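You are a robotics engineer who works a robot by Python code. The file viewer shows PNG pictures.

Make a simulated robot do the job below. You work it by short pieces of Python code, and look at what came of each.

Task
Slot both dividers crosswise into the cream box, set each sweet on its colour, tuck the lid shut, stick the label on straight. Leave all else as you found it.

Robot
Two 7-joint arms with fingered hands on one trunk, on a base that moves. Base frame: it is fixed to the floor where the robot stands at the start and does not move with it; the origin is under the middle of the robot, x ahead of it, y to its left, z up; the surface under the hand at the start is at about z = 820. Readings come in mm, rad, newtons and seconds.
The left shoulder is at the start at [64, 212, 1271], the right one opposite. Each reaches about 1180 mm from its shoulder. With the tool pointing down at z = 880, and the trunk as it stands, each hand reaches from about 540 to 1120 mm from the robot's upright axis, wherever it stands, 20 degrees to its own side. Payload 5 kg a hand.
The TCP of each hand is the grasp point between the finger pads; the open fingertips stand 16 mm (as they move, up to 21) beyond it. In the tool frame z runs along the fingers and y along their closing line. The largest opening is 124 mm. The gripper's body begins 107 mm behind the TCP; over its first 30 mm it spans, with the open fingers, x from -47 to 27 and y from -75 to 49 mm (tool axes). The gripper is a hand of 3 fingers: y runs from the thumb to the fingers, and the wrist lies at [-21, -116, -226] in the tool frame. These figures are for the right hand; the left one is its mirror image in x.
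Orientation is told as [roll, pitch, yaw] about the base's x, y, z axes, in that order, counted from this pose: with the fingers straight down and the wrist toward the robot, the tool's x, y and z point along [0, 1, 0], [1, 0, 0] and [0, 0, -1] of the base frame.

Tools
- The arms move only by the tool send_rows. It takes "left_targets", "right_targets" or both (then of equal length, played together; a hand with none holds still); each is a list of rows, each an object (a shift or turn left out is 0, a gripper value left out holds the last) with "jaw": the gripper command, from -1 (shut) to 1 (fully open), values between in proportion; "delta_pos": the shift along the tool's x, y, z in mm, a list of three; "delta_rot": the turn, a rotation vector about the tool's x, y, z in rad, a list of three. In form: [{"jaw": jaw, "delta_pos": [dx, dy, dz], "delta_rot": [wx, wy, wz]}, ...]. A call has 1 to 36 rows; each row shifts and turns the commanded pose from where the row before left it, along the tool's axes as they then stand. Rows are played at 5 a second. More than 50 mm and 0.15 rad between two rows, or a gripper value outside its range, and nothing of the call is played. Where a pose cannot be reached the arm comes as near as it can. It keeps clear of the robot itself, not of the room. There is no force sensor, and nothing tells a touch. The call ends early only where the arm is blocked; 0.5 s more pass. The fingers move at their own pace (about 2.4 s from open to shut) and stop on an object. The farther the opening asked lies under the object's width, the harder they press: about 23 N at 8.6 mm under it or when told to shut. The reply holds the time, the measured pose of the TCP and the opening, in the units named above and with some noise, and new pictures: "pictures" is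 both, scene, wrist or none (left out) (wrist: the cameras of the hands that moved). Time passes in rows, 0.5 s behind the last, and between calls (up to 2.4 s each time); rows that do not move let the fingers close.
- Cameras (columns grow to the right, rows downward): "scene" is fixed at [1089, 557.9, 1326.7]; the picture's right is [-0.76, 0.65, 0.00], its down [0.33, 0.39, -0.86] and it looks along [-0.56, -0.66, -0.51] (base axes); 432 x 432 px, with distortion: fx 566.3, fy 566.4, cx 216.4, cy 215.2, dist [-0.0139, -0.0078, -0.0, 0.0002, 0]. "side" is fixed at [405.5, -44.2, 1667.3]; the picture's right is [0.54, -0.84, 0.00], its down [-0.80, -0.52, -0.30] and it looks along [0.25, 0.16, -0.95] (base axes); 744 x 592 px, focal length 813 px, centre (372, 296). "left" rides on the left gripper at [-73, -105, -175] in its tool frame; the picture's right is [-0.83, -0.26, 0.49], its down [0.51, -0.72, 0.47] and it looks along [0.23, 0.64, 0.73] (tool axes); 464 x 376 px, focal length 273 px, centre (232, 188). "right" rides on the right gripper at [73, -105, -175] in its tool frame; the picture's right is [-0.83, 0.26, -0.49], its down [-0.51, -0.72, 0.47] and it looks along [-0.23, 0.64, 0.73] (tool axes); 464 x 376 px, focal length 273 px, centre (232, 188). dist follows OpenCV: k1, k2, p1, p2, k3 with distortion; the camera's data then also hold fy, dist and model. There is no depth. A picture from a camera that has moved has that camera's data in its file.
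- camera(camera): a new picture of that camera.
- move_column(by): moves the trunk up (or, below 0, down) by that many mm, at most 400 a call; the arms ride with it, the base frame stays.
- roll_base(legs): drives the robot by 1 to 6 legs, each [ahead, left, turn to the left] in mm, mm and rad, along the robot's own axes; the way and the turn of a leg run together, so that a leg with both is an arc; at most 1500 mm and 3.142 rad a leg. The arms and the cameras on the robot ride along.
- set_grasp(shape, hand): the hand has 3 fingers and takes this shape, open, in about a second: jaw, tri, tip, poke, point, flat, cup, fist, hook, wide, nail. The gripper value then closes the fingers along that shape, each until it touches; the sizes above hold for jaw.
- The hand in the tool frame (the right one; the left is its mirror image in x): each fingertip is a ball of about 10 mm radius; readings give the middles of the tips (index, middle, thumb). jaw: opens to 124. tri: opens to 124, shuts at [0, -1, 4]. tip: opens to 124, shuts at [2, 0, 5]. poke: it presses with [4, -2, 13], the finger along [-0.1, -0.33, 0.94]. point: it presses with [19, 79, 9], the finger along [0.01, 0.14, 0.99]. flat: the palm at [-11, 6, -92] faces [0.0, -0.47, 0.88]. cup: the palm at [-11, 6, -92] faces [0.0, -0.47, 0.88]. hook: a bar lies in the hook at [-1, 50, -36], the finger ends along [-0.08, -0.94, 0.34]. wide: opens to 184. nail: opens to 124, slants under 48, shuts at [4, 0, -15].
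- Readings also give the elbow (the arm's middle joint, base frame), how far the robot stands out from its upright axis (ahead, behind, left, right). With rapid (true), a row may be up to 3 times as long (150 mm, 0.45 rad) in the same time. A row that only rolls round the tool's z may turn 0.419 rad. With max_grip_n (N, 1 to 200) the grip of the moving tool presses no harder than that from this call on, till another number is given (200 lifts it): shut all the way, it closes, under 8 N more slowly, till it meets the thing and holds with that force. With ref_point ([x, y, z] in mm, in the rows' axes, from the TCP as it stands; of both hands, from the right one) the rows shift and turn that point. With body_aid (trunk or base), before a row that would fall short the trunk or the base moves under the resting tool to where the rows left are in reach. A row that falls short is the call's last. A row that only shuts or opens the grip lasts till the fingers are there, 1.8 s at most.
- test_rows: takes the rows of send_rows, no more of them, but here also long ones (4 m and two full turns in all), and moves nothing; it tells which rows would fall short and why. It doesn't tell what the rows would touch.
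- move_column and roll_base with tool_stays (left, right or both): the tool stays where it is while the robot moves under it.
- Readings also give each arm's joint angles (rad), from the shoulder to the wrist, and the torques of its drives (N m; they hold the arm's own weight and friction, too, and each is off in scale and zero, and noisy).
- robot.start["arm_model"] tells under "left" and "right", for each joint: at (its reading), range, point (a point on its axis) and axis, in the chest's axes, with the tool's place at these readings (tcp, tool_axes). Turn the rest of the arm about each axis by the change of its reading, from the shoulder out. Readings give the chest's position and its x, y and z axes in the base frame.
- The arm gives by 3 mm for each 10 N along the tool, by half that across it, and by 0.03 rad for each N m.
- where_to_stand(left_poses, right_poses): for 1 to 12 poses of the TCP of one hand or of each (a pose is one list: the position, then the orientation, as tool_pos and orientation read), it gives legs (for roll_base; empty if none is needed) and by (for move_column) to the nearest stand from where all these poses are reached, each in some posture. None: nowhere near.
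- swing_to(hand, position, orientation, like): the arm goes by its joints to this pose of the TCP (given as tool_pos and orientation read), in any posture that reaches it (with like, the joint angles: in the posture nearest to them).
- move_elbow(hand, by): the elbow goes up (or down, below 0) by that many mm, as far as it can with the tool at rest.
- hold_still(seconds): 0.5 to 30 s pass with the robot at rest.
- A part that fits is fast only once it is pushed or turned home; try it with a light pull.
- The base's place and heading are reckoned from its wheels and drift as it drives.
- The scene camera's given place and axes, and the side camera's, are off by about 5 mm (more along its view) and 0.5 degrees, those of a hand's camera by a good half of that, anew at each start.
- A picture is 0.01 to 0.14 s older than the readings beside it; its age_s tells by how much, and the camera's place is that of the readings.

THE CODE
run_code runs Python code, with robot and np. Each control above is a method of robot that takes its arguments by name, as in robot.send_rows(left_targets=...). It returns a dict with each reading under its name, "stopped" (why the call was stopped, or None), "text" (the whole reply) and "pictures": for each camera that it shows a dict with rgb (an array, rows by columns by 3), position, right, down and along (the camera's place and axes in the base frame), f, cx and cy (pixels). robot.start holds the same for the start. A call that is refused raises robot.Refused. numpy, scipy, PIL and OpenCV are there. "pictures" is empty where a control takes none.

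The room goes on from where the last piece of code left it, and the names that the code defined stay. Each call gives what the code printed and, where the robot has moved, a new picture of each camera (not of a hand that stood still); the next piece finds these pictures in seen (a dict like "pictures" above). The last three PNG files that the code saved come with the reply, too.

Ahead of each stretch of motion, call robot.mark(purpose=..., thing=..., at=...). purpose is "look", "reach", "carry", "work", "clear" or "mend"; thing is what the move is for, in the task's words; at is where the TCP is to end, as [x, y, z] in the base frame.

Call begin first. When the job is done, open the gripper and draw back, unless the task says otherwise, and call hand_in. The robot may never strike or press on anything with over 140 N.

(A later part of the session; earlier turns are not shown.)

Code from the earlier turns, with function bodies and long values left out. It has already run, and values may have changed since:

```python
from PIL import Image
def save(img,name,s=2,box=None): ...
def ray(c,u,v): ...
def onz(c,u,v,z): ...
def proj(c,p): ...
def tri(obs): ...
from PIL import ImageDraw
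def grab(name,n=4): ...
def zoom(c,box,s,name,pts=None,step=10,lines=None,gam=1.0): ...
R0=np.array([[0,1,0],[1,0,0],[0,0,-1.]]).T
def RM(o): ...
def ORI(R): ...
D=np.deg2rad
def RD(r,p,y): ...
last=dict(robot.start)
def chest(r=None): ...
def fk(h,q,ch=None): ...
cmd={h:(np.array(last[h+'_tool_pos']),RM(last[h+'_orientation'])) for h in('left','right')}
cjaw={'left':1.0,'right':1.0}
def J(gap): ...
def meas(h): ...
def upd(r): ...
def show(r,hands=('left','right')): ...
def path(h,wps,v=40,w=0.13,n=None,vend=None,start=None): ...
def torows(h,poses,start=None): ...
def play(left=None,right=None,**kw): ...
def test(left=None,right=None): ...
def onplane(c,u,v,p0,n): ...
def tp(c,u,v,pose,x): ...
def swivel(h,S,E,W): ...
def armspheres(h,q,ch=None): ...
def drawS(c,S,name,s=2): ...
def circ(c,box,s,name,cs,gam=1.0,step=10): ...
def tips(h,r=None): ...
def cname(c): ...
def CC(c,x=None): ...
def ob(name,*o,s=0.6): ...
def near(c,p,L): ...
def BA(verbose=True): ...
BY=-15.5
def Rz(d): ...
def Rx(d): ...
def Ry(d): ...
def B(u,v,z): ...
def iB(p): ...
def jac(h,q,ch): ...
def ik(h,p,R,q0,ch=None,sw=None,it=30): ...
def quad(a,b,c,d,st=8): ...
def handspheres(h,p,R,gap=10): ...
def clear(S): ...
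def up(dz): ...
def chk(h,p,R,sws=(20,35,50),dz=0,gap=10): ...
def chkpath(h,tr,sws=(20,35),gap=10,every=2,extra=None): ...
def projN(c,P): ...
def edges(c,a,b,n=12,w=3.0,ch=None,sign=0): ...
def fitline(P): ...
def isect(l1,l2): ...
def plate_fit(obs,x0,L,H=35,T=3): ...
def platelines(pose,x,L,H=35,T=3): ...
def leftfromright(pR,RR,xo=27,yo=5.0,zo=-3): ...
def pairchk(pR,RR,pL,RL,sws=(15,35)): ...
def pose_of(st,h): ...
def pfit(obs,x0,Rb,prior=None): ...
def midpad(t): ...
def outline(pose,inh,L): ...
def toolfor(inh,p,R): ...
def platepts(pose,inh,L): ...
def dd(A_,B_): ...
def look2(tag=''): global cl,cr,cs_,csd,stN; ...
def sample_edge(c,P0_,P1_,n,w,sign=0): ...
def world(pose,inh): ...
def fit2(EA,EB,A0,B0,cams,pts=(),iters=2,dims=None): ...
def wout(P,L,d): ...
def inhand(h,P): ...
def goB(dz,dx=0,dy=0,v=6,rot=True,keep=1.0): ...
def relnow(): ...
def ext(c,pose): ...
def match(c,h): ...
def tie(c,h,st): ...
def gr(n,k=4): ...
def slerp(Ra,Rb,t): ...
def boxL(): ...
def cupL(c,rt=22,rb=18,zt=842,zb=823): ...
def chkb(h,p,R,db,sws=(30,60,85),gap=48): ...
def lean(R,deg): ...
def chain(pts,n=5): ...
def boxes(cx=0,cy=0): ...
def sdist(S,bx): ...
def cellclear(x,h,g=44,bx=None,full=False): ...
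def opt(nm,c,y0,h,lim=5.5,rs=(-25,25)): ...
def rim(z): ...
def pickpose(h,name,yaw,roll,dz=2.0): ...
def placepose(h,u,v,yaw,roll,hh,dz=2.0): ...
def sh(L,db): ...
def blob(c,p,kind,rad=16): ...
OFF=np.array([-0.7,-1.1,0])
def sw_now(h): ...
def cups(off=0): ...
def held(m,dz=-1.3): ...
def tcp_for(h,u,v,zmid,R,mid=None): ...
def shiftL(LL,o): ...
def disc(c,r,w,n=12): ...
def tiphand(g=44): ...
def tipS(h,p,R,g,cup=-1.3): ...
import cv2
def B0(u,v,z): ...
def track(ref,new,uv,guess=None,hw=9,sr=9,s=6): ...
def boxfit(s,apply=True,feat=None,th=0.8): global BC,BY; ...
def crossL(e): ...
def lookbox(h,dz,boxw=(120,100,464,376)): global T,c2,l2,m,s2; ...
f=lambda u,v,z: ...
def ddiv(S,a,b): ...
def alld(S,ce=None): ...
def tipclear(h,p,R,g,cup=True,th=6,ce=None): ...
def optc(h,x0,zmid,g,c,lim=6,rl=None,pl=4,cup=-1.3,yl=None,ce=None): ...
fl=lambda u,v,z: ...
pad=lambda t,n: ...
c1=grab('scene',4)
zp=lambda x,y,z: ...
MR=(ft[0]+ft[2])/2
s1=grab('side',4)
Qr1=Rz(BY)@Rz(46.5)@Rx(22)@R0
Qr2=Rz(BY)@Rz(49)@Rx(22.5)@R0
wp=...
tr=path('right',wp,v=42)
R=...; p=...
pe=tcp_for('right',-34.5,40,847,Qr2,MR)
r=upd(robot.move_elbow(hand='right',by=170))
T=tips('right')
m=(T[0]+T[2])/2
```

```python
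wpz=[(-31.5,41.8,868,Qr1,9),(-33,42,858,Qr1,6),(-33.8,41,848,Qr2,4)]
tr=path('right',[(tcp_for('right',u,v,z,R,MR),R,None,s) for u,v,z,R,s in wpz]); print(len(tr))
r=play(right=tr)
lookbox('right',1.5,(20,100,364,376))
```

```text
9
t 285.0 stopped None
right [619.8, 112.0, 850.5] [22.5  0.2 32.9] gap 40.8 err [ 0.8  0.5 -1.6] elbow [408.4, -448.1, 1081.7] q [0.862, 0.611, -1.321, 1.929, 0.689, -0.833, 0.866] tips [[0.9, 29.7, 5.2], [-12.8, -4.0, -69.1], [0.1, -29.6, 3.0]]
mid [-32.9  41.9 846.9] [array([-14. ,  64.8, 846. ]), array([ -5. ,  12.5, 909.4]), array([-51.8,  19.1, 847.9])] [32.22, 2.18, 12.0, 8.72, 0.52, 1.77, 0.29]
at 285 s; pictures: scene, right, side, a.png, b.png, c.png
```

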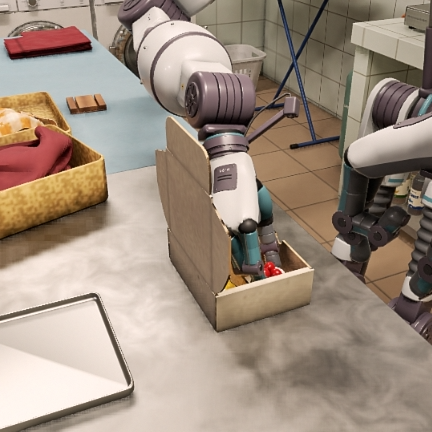

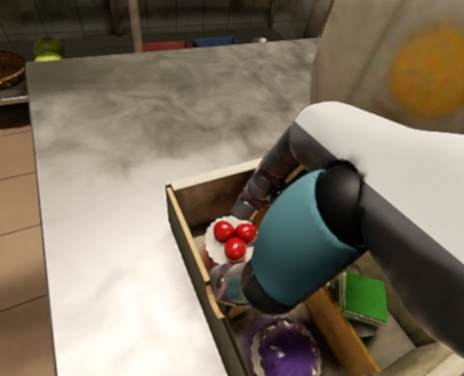

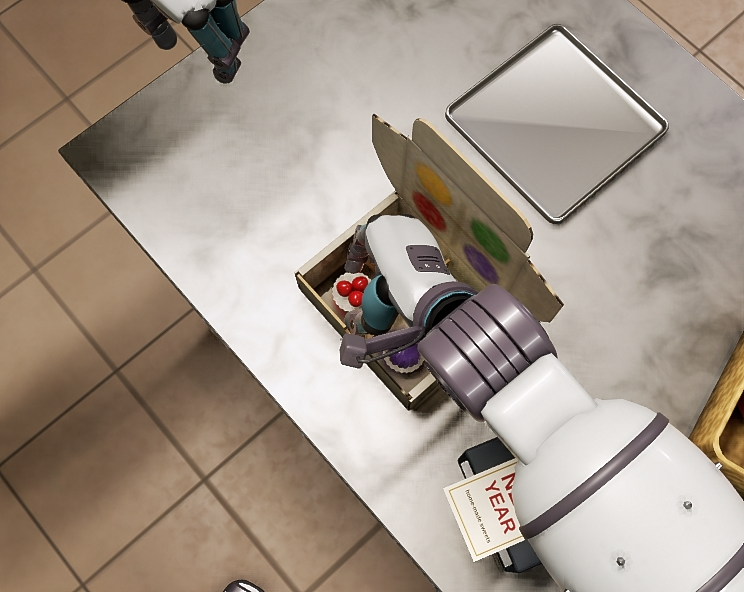

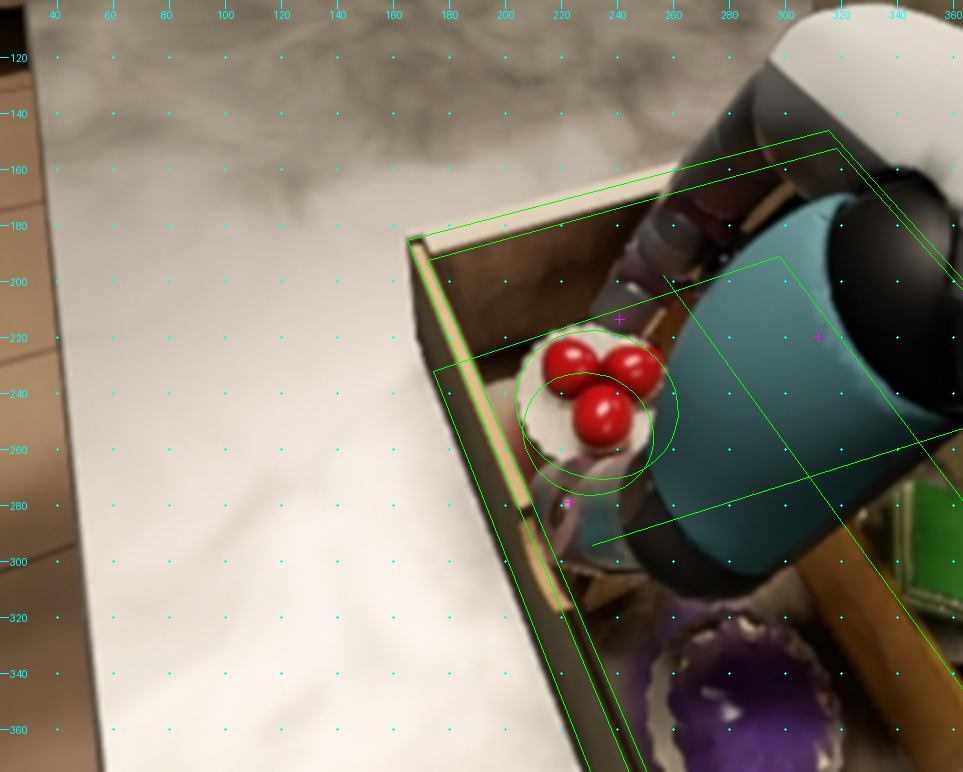

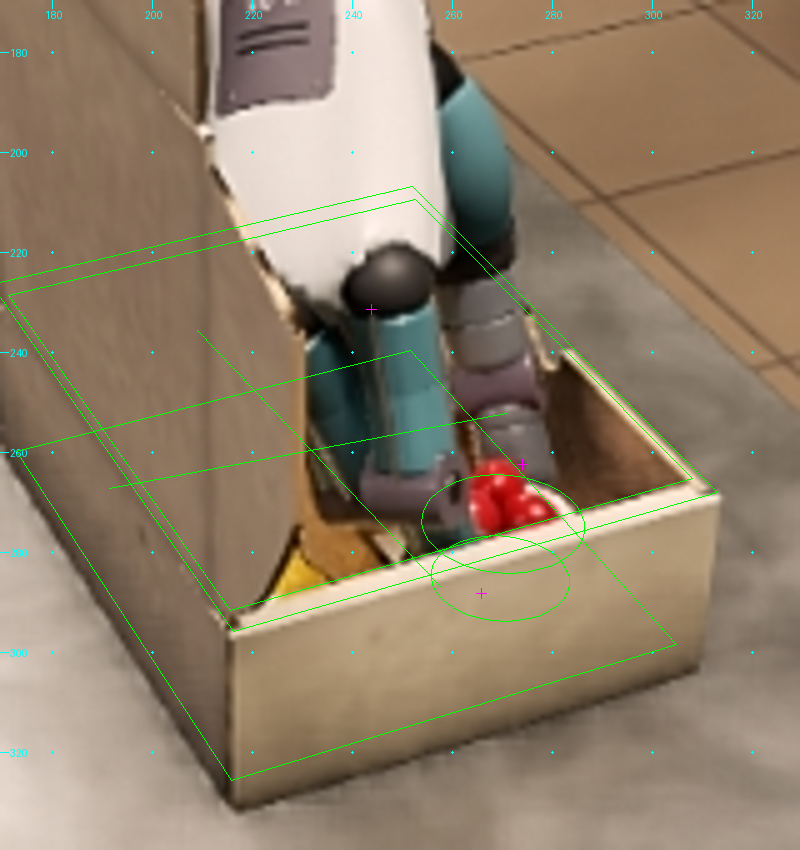

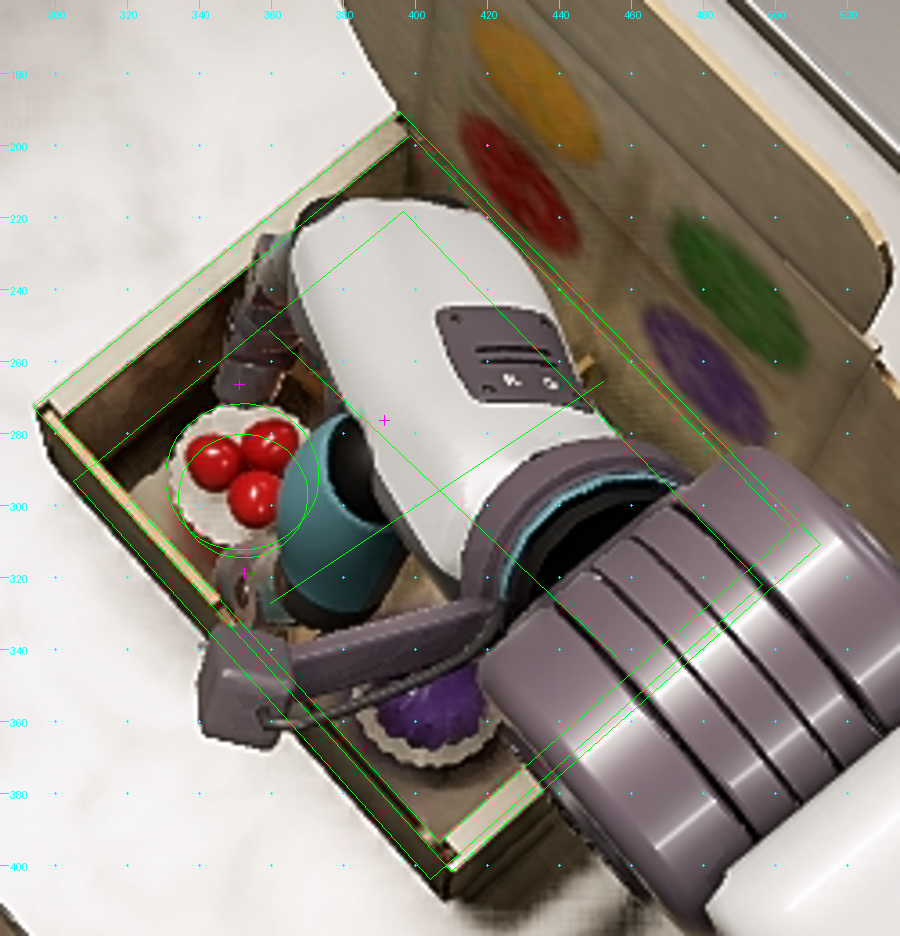

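```python
p1=tcp_for('right',-35,40.8,847.5,Qr2,MR)
r=play(right=[(p1,Qr2,None),(p1,Qr2,J(45.5)),(p1,Qr2,J(45.5))])
lookbox('right',1.5,(20,100,364,376))
```

```text
t 286.5 stopped None
right [618.8, 111.5, 850.6] [22.6  0.2 32.8] gap 45.1 err [ 1.  -0.2 -1. ] elbow [411.8, -447.5, 1079.0] q [0.86, 0.613, -1.321, 1.932, 0.688, -0.834, 0.867] tips [[1.4, 31.6, 4.9], [-12.4, -5.6, -60.7], [-0.3, -32.8, 4.8]]
mid [-34.4  40.9 846.3] [array([-13.8,  65.7, 846.5]), array([ -9.5,  12.8, 901.9]), array([-55. ,  16.1, 846.2])] [31.78, 1.96, 11.71, 8.74, 0.46, 1.6, 0.29]
at 286 s; pictures: scene, right, side, a.png, b.png, c.png
```

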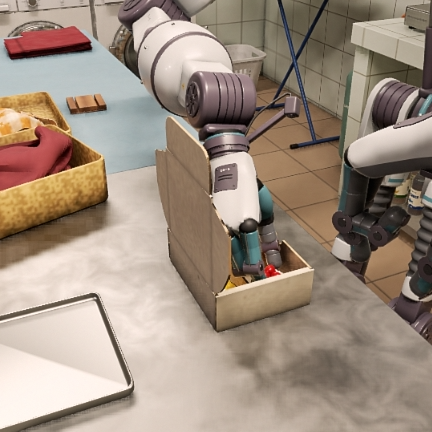

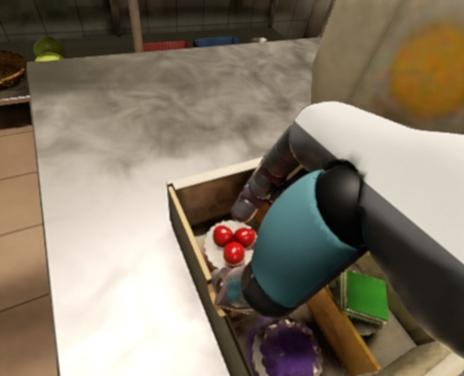

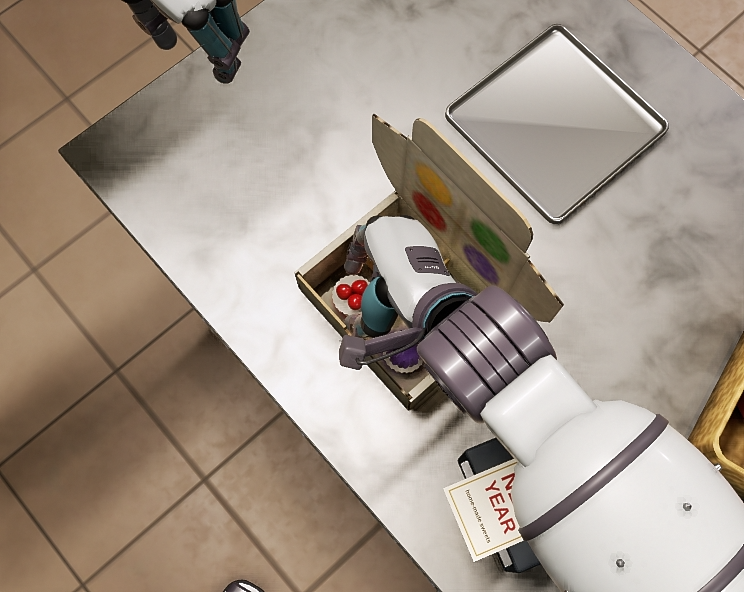

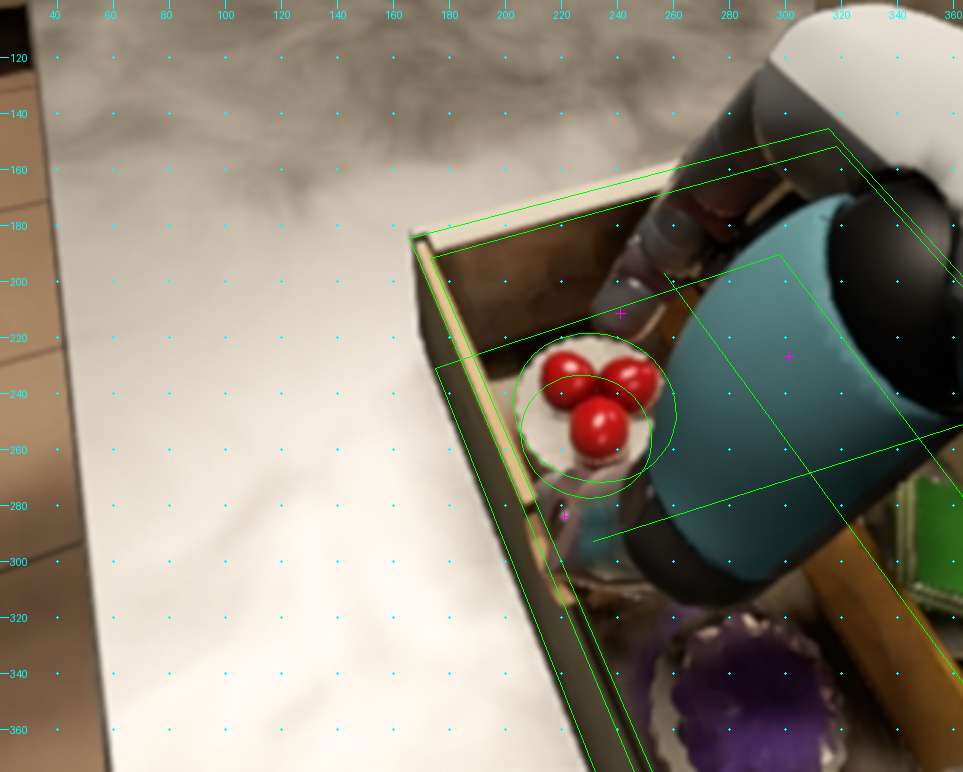

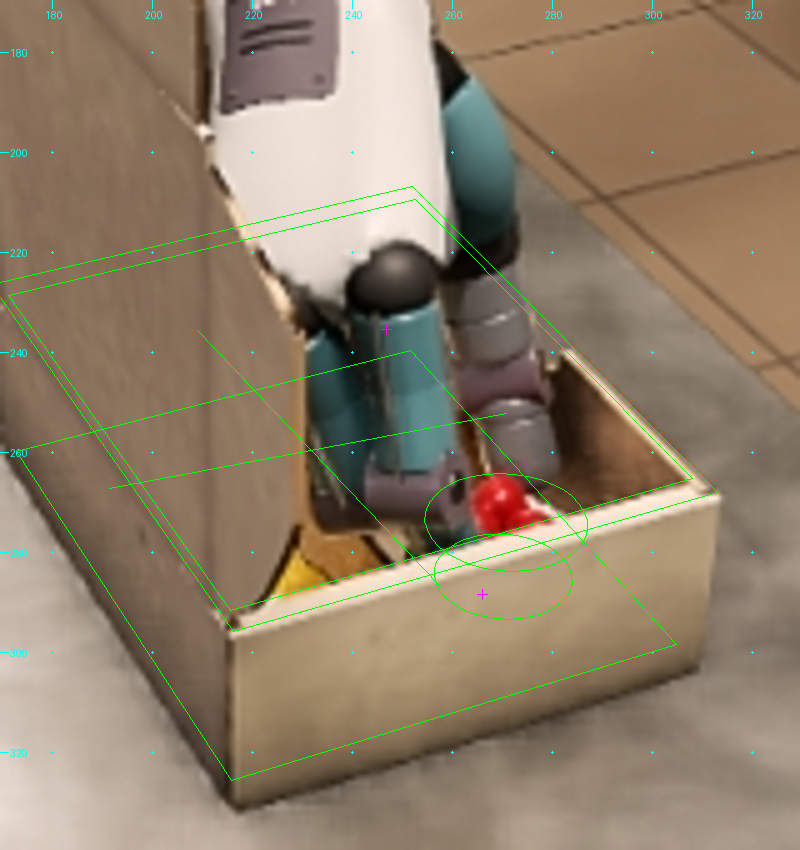

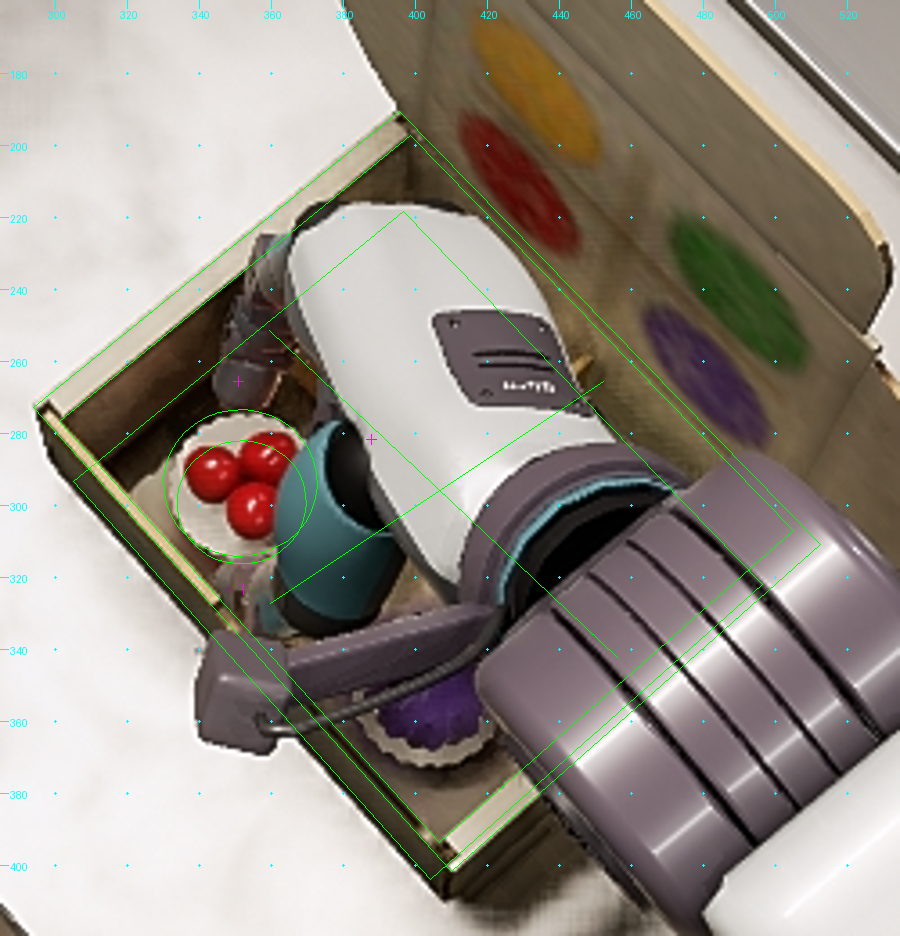

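```python
def rect(c,fn,ar,br,s,name,step=20,gam=1.0,off=0):
    a=np.arange(ar[0],ar[1],np.sign(ar[1]-ar[0])/s); b=np.arange(br[0],br[1],np.sign(br[1]-br[0])/s)
    A,Bb=np.meshgrid(a,b); p0=fn(0,0); P=p0+off+A[...,None]*(fn(1,0)-p0)+Bb[...,None]*(fn(0,1)-p0)
    q=P-c['position']; z=q@c['along']; x=q@c['right']/z; y=q@c['down']/z
    if 'dist' in c:
        k1,k2,p1,p2,k3=c['dist']; r2=x*x+y*y; sc=1+k1*r2+k2*r2*r2; x,y=x*sc+2*p1*x*y+p2*(r2+2*x*x),y*sc+p1*(r2+2*y*y)+2*p2*x*y
    img=cv2.remap(c['rgb'],(c['cx']+c['f']*x).astype(np.float32),(c['cy']+c.get('fy',c['f'])*y).astype(np.float32),cv2.INTER_CUBIC)
    if gam!=1: img=(255*(img/255.)**gam).astype(np.uint8)
    im=Image.fromarray(img); d=ImageDraw.Draw(im)
    for va in range(int(np.ceil(min(ar)/step))*step,int(max(ar)),step):
        x=abs(va-ar[0])*s; d.text((x-8,2),str(va),fill=(0,255,255))
        for vb in range(int(np.ceil(min(br)/step))*step,int(max(br)),step):
            y=abs(vb-br[0])*s; d.ellipse([x-1,y-1,x+1,y+1],fill=(0,255,255)); d.text((2,y-5),str(vb),fill=(0,255,255))
    im.save(name)
l4=gr('left',6)
rect(CC(s1),lambda v,z:B(67.5,v,z),(145,-145),(1085,860),3.6,'a.png')
rect(CC(c1),lambda v,z:B(70.5,v,z),(145,-145),(1085,860),3.6,'b.png')
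rect(CC(l4),lambda v,z:B(67.5,v,z),(145,-145),(1085,860),3.6,'c.png',off=OFF)
```

```text
at 286 s; pictures: a.png, b.png, c.png
```

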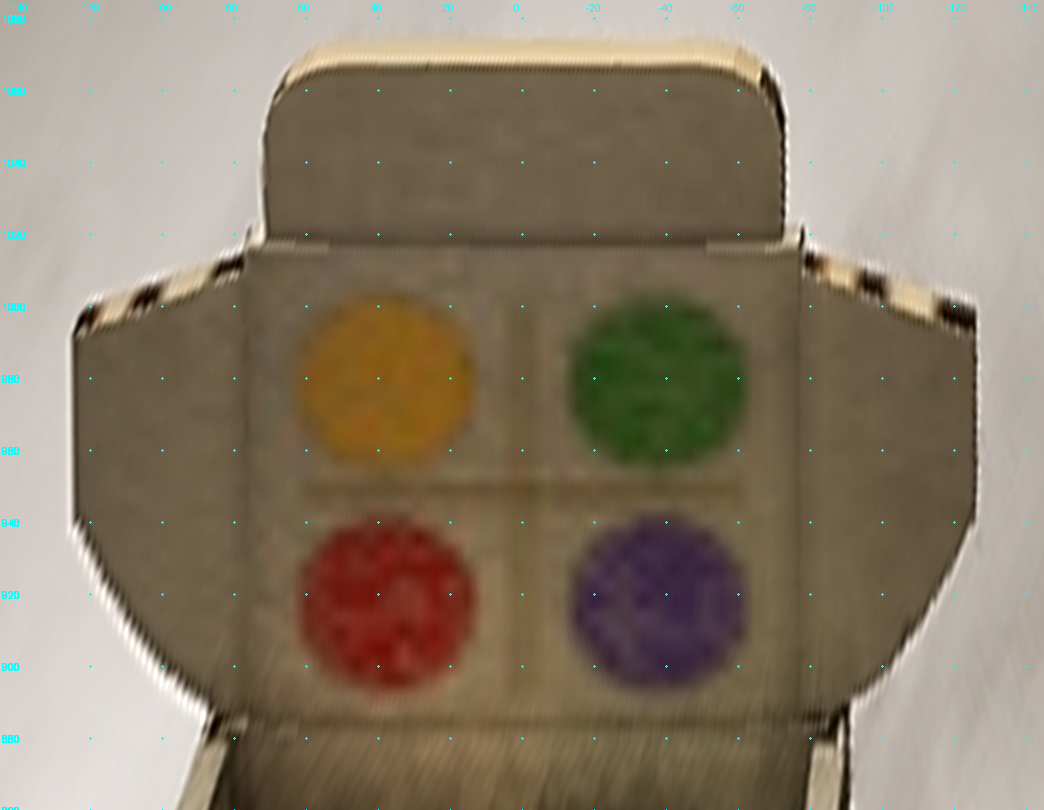

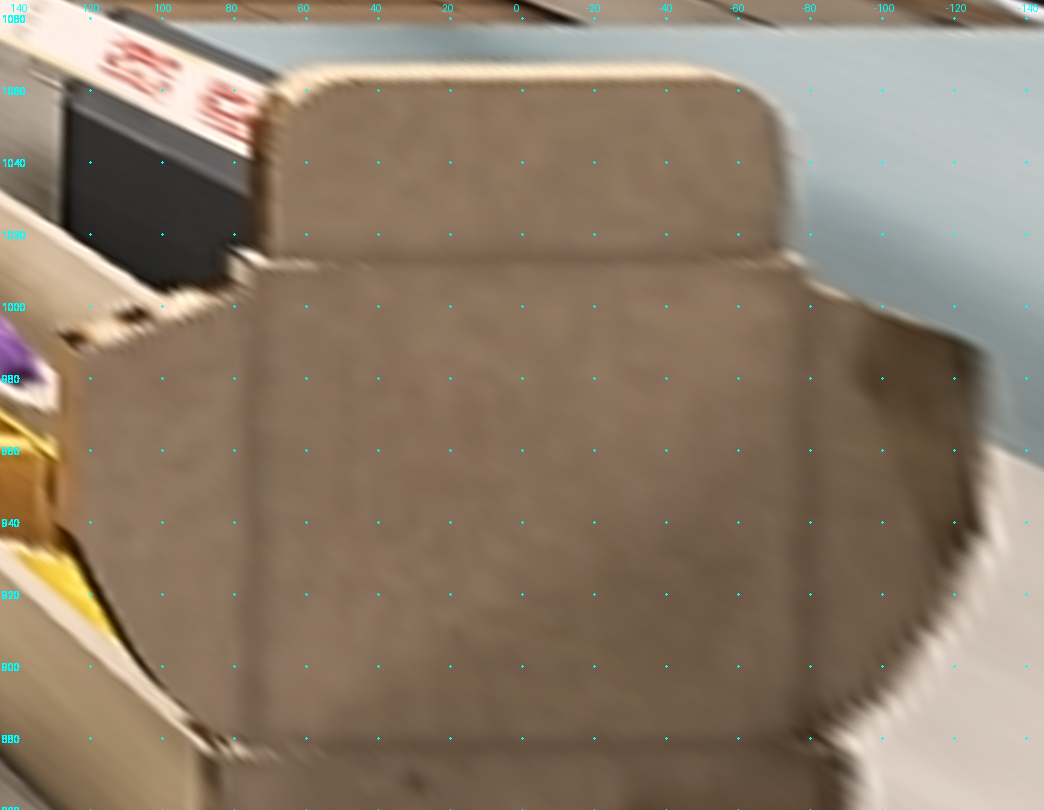

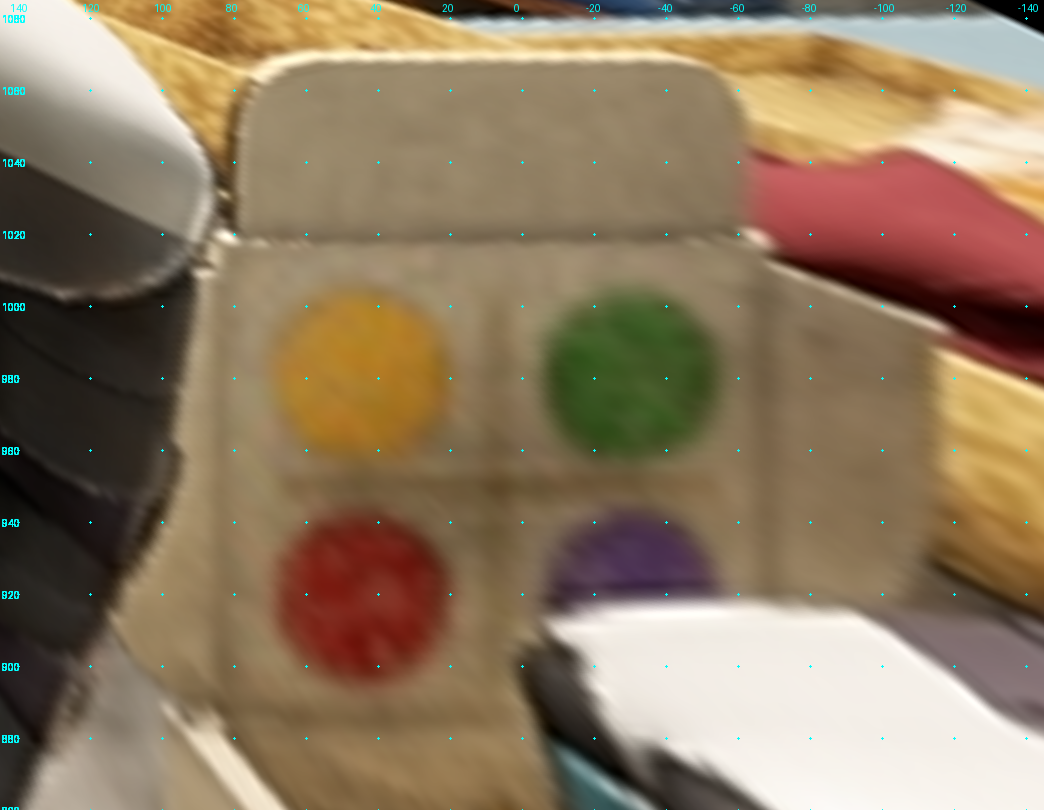

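```python
from scipy.spatial import cKDTree
from matplotlib.path import Path as MPath
```

```text
Traceback (most recent call last):
  File "code123", line 3, in <module>
    from matplotlib.path import Path as MPath
ModuleNotFoundError: No module named 'matplotlib'
at 286 s; pictures: none, as the robot has not moved
```

```python
from scipy.spatial import cKDTree
HG=np.array([69.3,0,881.])
def grid(poly,d=2.0):
    poly=np.array(poly,np.float32); lo=poly.min(0);hi=poly.max(0)
    G=[(a,b) for a in np.arange(lo[0],hi[0]+.1,d) for b in np.arange(lo[1],hi[1]+.1,d) if cv2.pointPolygonTest(poly,(float(a),float(b)),False)>=0]
    for a,b in zip(poly,np.roll(poly,1,0)): G+=[tuple(a+(b-a)*t) for t in np.linspace(0,1,int(np.linalg.norm(b-a)/d)+2)]
    return np.array(G)
GW=grid([(0,0),(8,2),(20,11),(30,22),(38,34),(48,57),(48,110),(0,127)]); GLd=grid([(-77,0),(77,0),(77,133),(-77,133)],2.5); GF=grid([(-72,0),(72,0),(71,35),(66,45),(55,50),(-55,50),(-66,45),(-71,35)],2.5)
def lidax(th): return np.array([-np.sin(D(th)),0,np.cos(D(th))]),np.array([-np.cos(D(th)),0,-np.sin(D(th))])
EV=np.array([0,1.,0])
def wingpt(sg,th,ph,r,s):
    es,en=lidax(th); w=sg*np.cos(D(ph))*EV+np.sin(D(ph))*en
    return HG+sg*77*EV+np.multiply.outer(s,es)+np.multiply.outer(r,w)
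def flappt(th,be,v,r):
    return HG+133*lidax(th)[0]+np.multiply.outer(v,EV)+np.multiply.outer(r,lidax(th+be)[0])
def lidparts(th,pl,pr_,be):
    es,en=lidax(th)
    return {'wl':wingpt(1,th,pl,GW[:,0],GW[:,1]),'wr':wingpt(-1,th,pr_,GW[:,0],GW[:,1]),'lid':HG+np.outer(GLd[:,0],EV)+np.outer(GLd[:,1],es),'flap':flappt(th,be,GF[:,0],GF[:,1])}
def lidclear(S,th,pl,pr_,be,lim=15):
    out={k:round(float((cKDTree(P).query(S[:,:3])[0]-S[:,3]).min()-1.5),1) for k,P in lidparts(th,pl,pr_,be).items()}
    out['walls']=round(float(sdist(S,boxes()[:4]).min()),1)
    return {k:v for k,v in out.items() if v<lim}
def lidL(th,pl,pr_,be):
    es,en=lidax(th); W=np.array([(0,0),(8,2),(20,11),(30,22),(38,34),(48,57),(48,110),(0,127)],float); F=np.array([(-72,0),(72,0),(71,35),(66,45),(55,50),(-55,50),(-66,45),(-71,35),(-72,0)],float)
    LL=[wingpt(1,th,pl,W[:,0],W[:,1]),wingpt(-1,th,pr_,W[:,0],W[:,1]),np.array([HG+v*EV+s*es for v,s in[(-77,0),(77,0),(77,133),(-77,133),(-77,0)]]),flappt(th,be,F[:,0],F[:,1])]
    return [[B(*p) for p in L] for L in LL]
SG={'left':1,'right':-1}
def wpose(h,th,ph,psi,roll=15,r=30,s=98):
    sg=SG[h]; R=Rz(BY)@Ry(-th)@Rz(sg*psi)@Rx(sg*roll)@R0
    return tcp_for(h,*wingpt(sg,th,ph,r,s),R,np.array([0,-0.5,4.7])),R
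for th,ph,psi,ro,g in((0,0,-145,12,9),(0,35,-110,12,9),(0,60,-105,12,4),(0,92,-78,12,4),(0,100,-70,15,4),(25,92,-78,10,4),(50,90,-82,5,4),(58,90,-82,3,4)):
    SS={h:tipS(h,*wpose(h,th,ph,psi,ro),g,None) for h in SG}
    dd_=(np.linalg.norm(SS['left'][:,None,:3]-SS['right'][None,:,:3],axis=2)-SS['left'][:,3:4]-SS['right'][:,3]).min()
    print((th,ph,psi),lidclear(SS['left'],th,ph,ph,0),'between hands',round(dd_))
    for h in SG: chkb(h,*wpose(h,th,ph,psi,ro),[0,0,0],sws=(55,85))
```

```text
(0, 0, -145) {'wl': 0.3, 'lid': 8.1, 'flap': 9.9} between hands 128
[734.1 148.9 983.6] [(55, 0, [1.5, 1.6, -2.0, -2.0], {}), (85, 0, [1.5, 2.0, -1.6, -2.1], {})]
[674.8 -57.8 983.6] [(55, 0, [1.8, 1.6, -1.6, -1.4], {}), (85, 0, [1.8, 1.9, -1.1, -1.5], {})]
(0, 35, -110) {'wl': 0.3, 'lid': 8.1, 'flap': 7.1} between hands 94
[715.8 147.8 983.6] [(55, 0, [1.7, 1.6, -1.6, -1.5], {}), (85, 0, [1.7, 1.9, -1.2, -1.6], {})]
[659.8 -47.2 983.6] [(55, 0, [2.0, 1.2, -1.3, -0.8], {}), (85, 0, [2.0, 1.4, -0.8, -0.6], {})]
(0, 60, -105) {'wl': 0.1, 'lid': 13.1, 'flap': 12.3} between hands 74
[704.7 140.9 983.6] [(55, 0, [1.8, 1.6, -1.5, -1.4], {}), (85, 0, [1.8, 1.9, -1.1, -1.5], {})]
[654.1 -35.5 983.6] [(55, 0, [2.1, 1.2, -1.3, -0.6], {}), (85, 0, [2.1, 1.3, -0.8, -0.5], {})]
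(0, 92, -78) {'wl': 0.3, 'lid': 3.4, 'flap': -0.4} between hands 30
[696.5 126.1 983.6] [(55, 0, [1.9, 1.3, -1.3, -0.9], {}), (85, 0, [1.9, 1.6, -0.9, -0.9], {})]
[655.  -18.6 983.6] [(55, 0, [2.2, 0.8, -1.3, -0.0], {}), (85, 0, [2.2, 0.8, -0.9, 0.3], {})]
(0, 100, -70) {'wl': 0.3, 'lid': 1.2, 'flap': -3.8} between hands 14
[695.6 121.8 983.5] [(55, 0, [2.0, 1.2, -1.2, -0.8], {}), (85, 0, [2.0, 1.4, -0.8, -0.6], {})]
[656.5 -14.5 983.5] [(55, 0, [2.2, 0.6, -1.3, 0.1], {}), (85, 0, [2.2, 0.6, -1.1, 0.6], {})]
(25, 92, -78) {'wl': 0.3, 'lid': 2.0, 'flap': -1.9} between hands 32
[657.7 137.3 961. ] [(55, 0, [2.2, 1.1, -1.0, -1.1], {}), (85, 0, [2.2, 1.1, -0.5, -0.8], {})]
[616.2  -7.5 961. ] [(55, 0, [2.3, 0.1, -1.2, 0.1], {}), (85, 0, [2.3, 0.1, -1.2, 0.6], {})]
(50, 90, -82) {'wl': 0.4, 'lid': 0.5, 'flap': -2.9} between hands 38
[632.1 145.8 923.8] [(55, 0, [2.2, 1.2, -0.6, -1.7], {}), (85, 0, [2.2, 0.9, -0.2, -1.1], {})]
[590.   -1.2 923.8] [(55, 0, [2.3, -0.4, -1.1, 0.1], {}), (85, 0, [2.3, -0.4, -1.3, 0.6], {})]
(58, 90, -82) {'wl': 0.4, 'lid': -0.9, 'flap': -5.1} between hands 39
[627.4 147.2 909.8] [(55, 0, [2.1, 1.4, -0.5, -1.9], {}), (85, 0, [2.1, 1.0, -0.1, -1.3], {})]
[585.2   0.2 909.8] [(55, 0, [2.3, -0.6, -1.1, 0.2], {}), (85, 0, [2.3, -0.6, -1.4, 0.6], {})]
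at 286 s; pictures: none, as the robot has not moved
```

```python
for th,ph,psi,ro,g in((0,0,-145,20,9),(0,35,-110,22,9),(0,60,-105,22,4),(0,92,-78,23,4),(0,100,-72,24,4),(25,92,-80,22,4),(48,90,-82,20,4)):
    SS={h:tipS(h,*wpose(h,th,ph,psi,ro,32),g,None) for h in SG}
    dd_=(np.linalg.norm(SS['left'][:,None,:3]-SS['right'][None,:,:3],axis=2)-SS['left'][:,3:4]-SS['right'][:,3]).min()
    print((th,ph,psi),lidclear(SS['left'],th,ph,ph,0),'between hands',round(dd_))
preL=wpose('left',0,0,-145,20,r=85); preR=wpose('right',0,0,-145,20,r=85)
fr=lambda u,v,z:tcp_for('right',u,v,z,Qr2,MR)
trR=path('right',[(fr(-34.5,40.3,858),Qr2,None,6),(fr(-34,37,885),Qr2,None,16),(fr(-40,0,930),Qr2,None,32),(B(-35,-130,985),Rz(BY+85)@Rx(8)@R0,J(40)),(B(25,-185,995),Rz(BY+120)@Rx(-8)@R0,J(34)),(preR[0],preR[1],J(30),30)],v=42)
trL=path('left',[(B(45,205,1000),Rz(BY-125)@Rx(14)@R0,J(36)),(preL[0],preL[1],J(30),30)],v=40,n=len(trR)-4)
trL=[(cmd['left'][0],cmd['left'][1],cjaw['left'])]*4+trL
print(len(trR),len(trL))
for h,t in(('right',trR),('left',trL)):
    for p,R,j in t: print(h,np.round(iB(p)),lidclear(tipS(h,p,R,(j+1)*62,None),0,0,0,0,25))
    chkpath(h,t,sws=(50,85),gap=30)
seqs={h:[(*wpose(h,*a),None) for a in((0,0,-145,20,32),(0,35,-110,22,32),(0,60,-105,22,32),(0,92,-78,23,32),(25,92,-80,22,32),(48,90,-82,20,32))] for h in SG}
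test(left=trL+seqs['left'],right=trR+seqs['right'])
```

```text
(0, 0, -145) {'wl': 0.3} between hands 142
(0, 35, -110) {'wl': 0.3} between hands 103
(0, 60, -105) {'wl': 0.1} between hands 81
(0, 92, -78) {'wl': 0.3, 'lid': 12.9, 'flap': 10.3} between hands 22
(0, 100, -72) {'wl': 0.4, 'lid': 9.4, 'flap': 6.3} between hands 5
(25, 92, -80) {'wl': 0.4, 'lid': 13.5, 'flap': 11.0} between hands 25
(48, 90, -82) {'wl': 0.4, 'lid': 13.3, 'flap': 10.8} between hands 31
24 24
right [-33.  38. 852.] {'lid': 15.9, 'walls': -1.1}
right [-33.  38. 856.] {'lid': 15.6, 'walls': -0.9}
right [-33.  38. 864.] {'lid': 15.5, 'walls': 0.1}
right [-33.  37. 876.] {'lid': 15.3, 'walls': 1.2}
right [-33.  34. 893.] {'lid': 15.1, 'walls': 4.9}
right [-36.  17. 916.] {'lid': 18.1, 'flap': 20.5, 'walls': 23.7}
right [-39.  -4. 935.] {'lid': 21.7, 'flap': 21.1}
right [-40. -25. 947.] {'flap': 23.3}
right [-41. -48. 958.] {}
right [-41. -71. 968.] {}
right [-40. -94. 976.] {}
right [ -38. -115.  981.] {}
right [ -35. -131.  985.] {}
right [ -28. -145.  988.] {}
right [ -19. -159.  990.] {}
right [  -7. -171.  992.] {}
right [   5. -180.  994.] {}
right [  16. -185.  995.] {}
right [  26. -185.  995.] {}
right [  35. -182.  994.] {}
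right [  45. -178.  992.] {}
right [  55. -173.  988.] {}
right [  63. -168.  985.] {}
right [  68. -164.  983.] {'wr': 21.1}
right sw 50 arm {'disp': 48, 'lid': 45} e 0.0
right sw 85 arm {'lid': 45} e 0.0
right hand {'table': 14, 'lid': 6, 'walls': 2}
left [ -24.  270. 1020.] {}
left [ -24.  270. 1020.] {}
left [ -24.  270. 1020.] {}
left [ -24.  270. 1020.] {}
left [ -22.  269. 1020.] {}
left [ -17.  267. 1019.] {}
left [ -11.  263. 1019.] {}
left [  -6.  260. 1018.] {}
left [  -0.  256. 1017.] {}
left [   5.  251. 1015.] {}
left [  11.  246. 1014.] {}
left [  16.  241. 1012.] {}
left [  21.  236. 1010.] {}
left [  26.  230. 1008.] {}
left [  31.  224. 1006.] {}
left [  36.  218. 1004.] {}
left [  41.  211. 1002.] {}
left [  45.  205. 1000.] {}
left [ 49. 198. 998.] {}
left [ 54. 190. 995.] {}
left [ 58. 182. 991.] {}
left [ 63. 173. 988.] {}
left [ 66. 165. 985.] {'wl': 24.3}
left [ 68. 162. 983.] {'wl': 21.1}
left sw 50 arm {} e 0.0
left sw 85 arm {} e 0.0
left hand {'lid': 8}
every row is in reach
left fingertips at the last pose, as now bent (base frame): [[630.0, 113.0, 927.0], [586.0, 163.0, 958.0], [641.0, 179.0, 920.0]]
right fingertips at the last pose, as now bent (base frame): [[605.0, 27.0, 924.0], [539.0, 10.0, 958.0], [581.0, -33.0, 919.0]]
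at 286 s; pictures: scene, side
```

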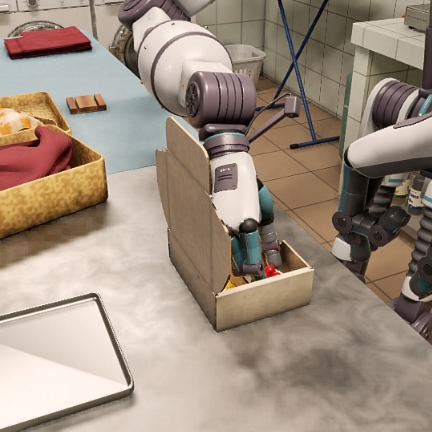

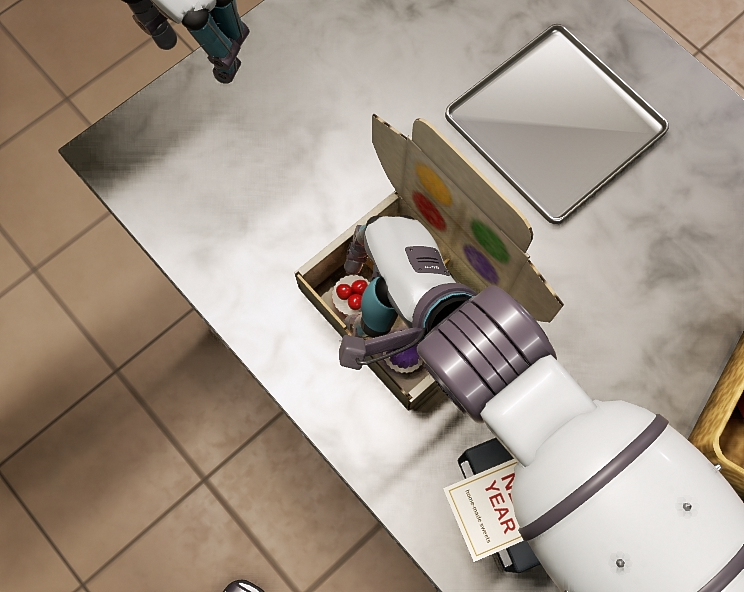

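```python
trR=path('right',[(fr(-34.5,40.3,858),Qr2,None,6),(fr(-34,37,885),Qr2,None,16),(fr(-40,0,930),Qr2,None,32),(B(-35,-130,985),Rz(BY+85)@Rx(8)@R0,None)],v=42)
robot.mark(purpose='clear',thing='red sweet',at=[float(x) for x in B(-35,-130,985)])
r=play(right=trR); print(sw_now('right'))
s1=grab('side',6); l4=gr('left',4); c1=grab('scene',4)
boxfit(s1)
zoom(CC(s1),(285,160,535,420),4,'a.png',lines=boxL(),step=20)
zoom(CC(l4),(120,20,330,210),4.5,'b.png',lines=shiftL(lidL(0,0,0,0),OFF),step=20)
zoom(CC(c1),(140,100,330,340),4,'c.png',lines=lidL(0,0,0,0),step=20)
```

```text
t 290.0 stopped None
right [569.6, -49.8, 985.5] [ 7.8 -0.2 69.2] gap 45.7 err [-0.4  0.1  0.5] elbow [388.2, -577.0, 1225.6] q [1.148, 0.967, -1.365, 2.197, 1.321, -0.899, -0.01] tips [[1.4, 31.6, 4.9], [-14.2, -4.9, -56.7], [0.0, -34.1, 3.9]]
82
(-70, 88, 879) 0.97 [-0.2  0.   0. ]
(-70, -88, 879) 0.98 [ 0.1 -0.2  0. ]
(69, 88, 879) 0.98 [ 0.1 -0.   0. ]
(69, -88, 879) 0.54 [1.7 7.9 0. ]
(-69, 0, 874) 0.88 [ 0.  -0.1  0. ]
box [639.5  65.4 -16. ] res 0.15017399139242116
at 290 s; pictures: scene, right, side, a.png, b.png, c.png
```

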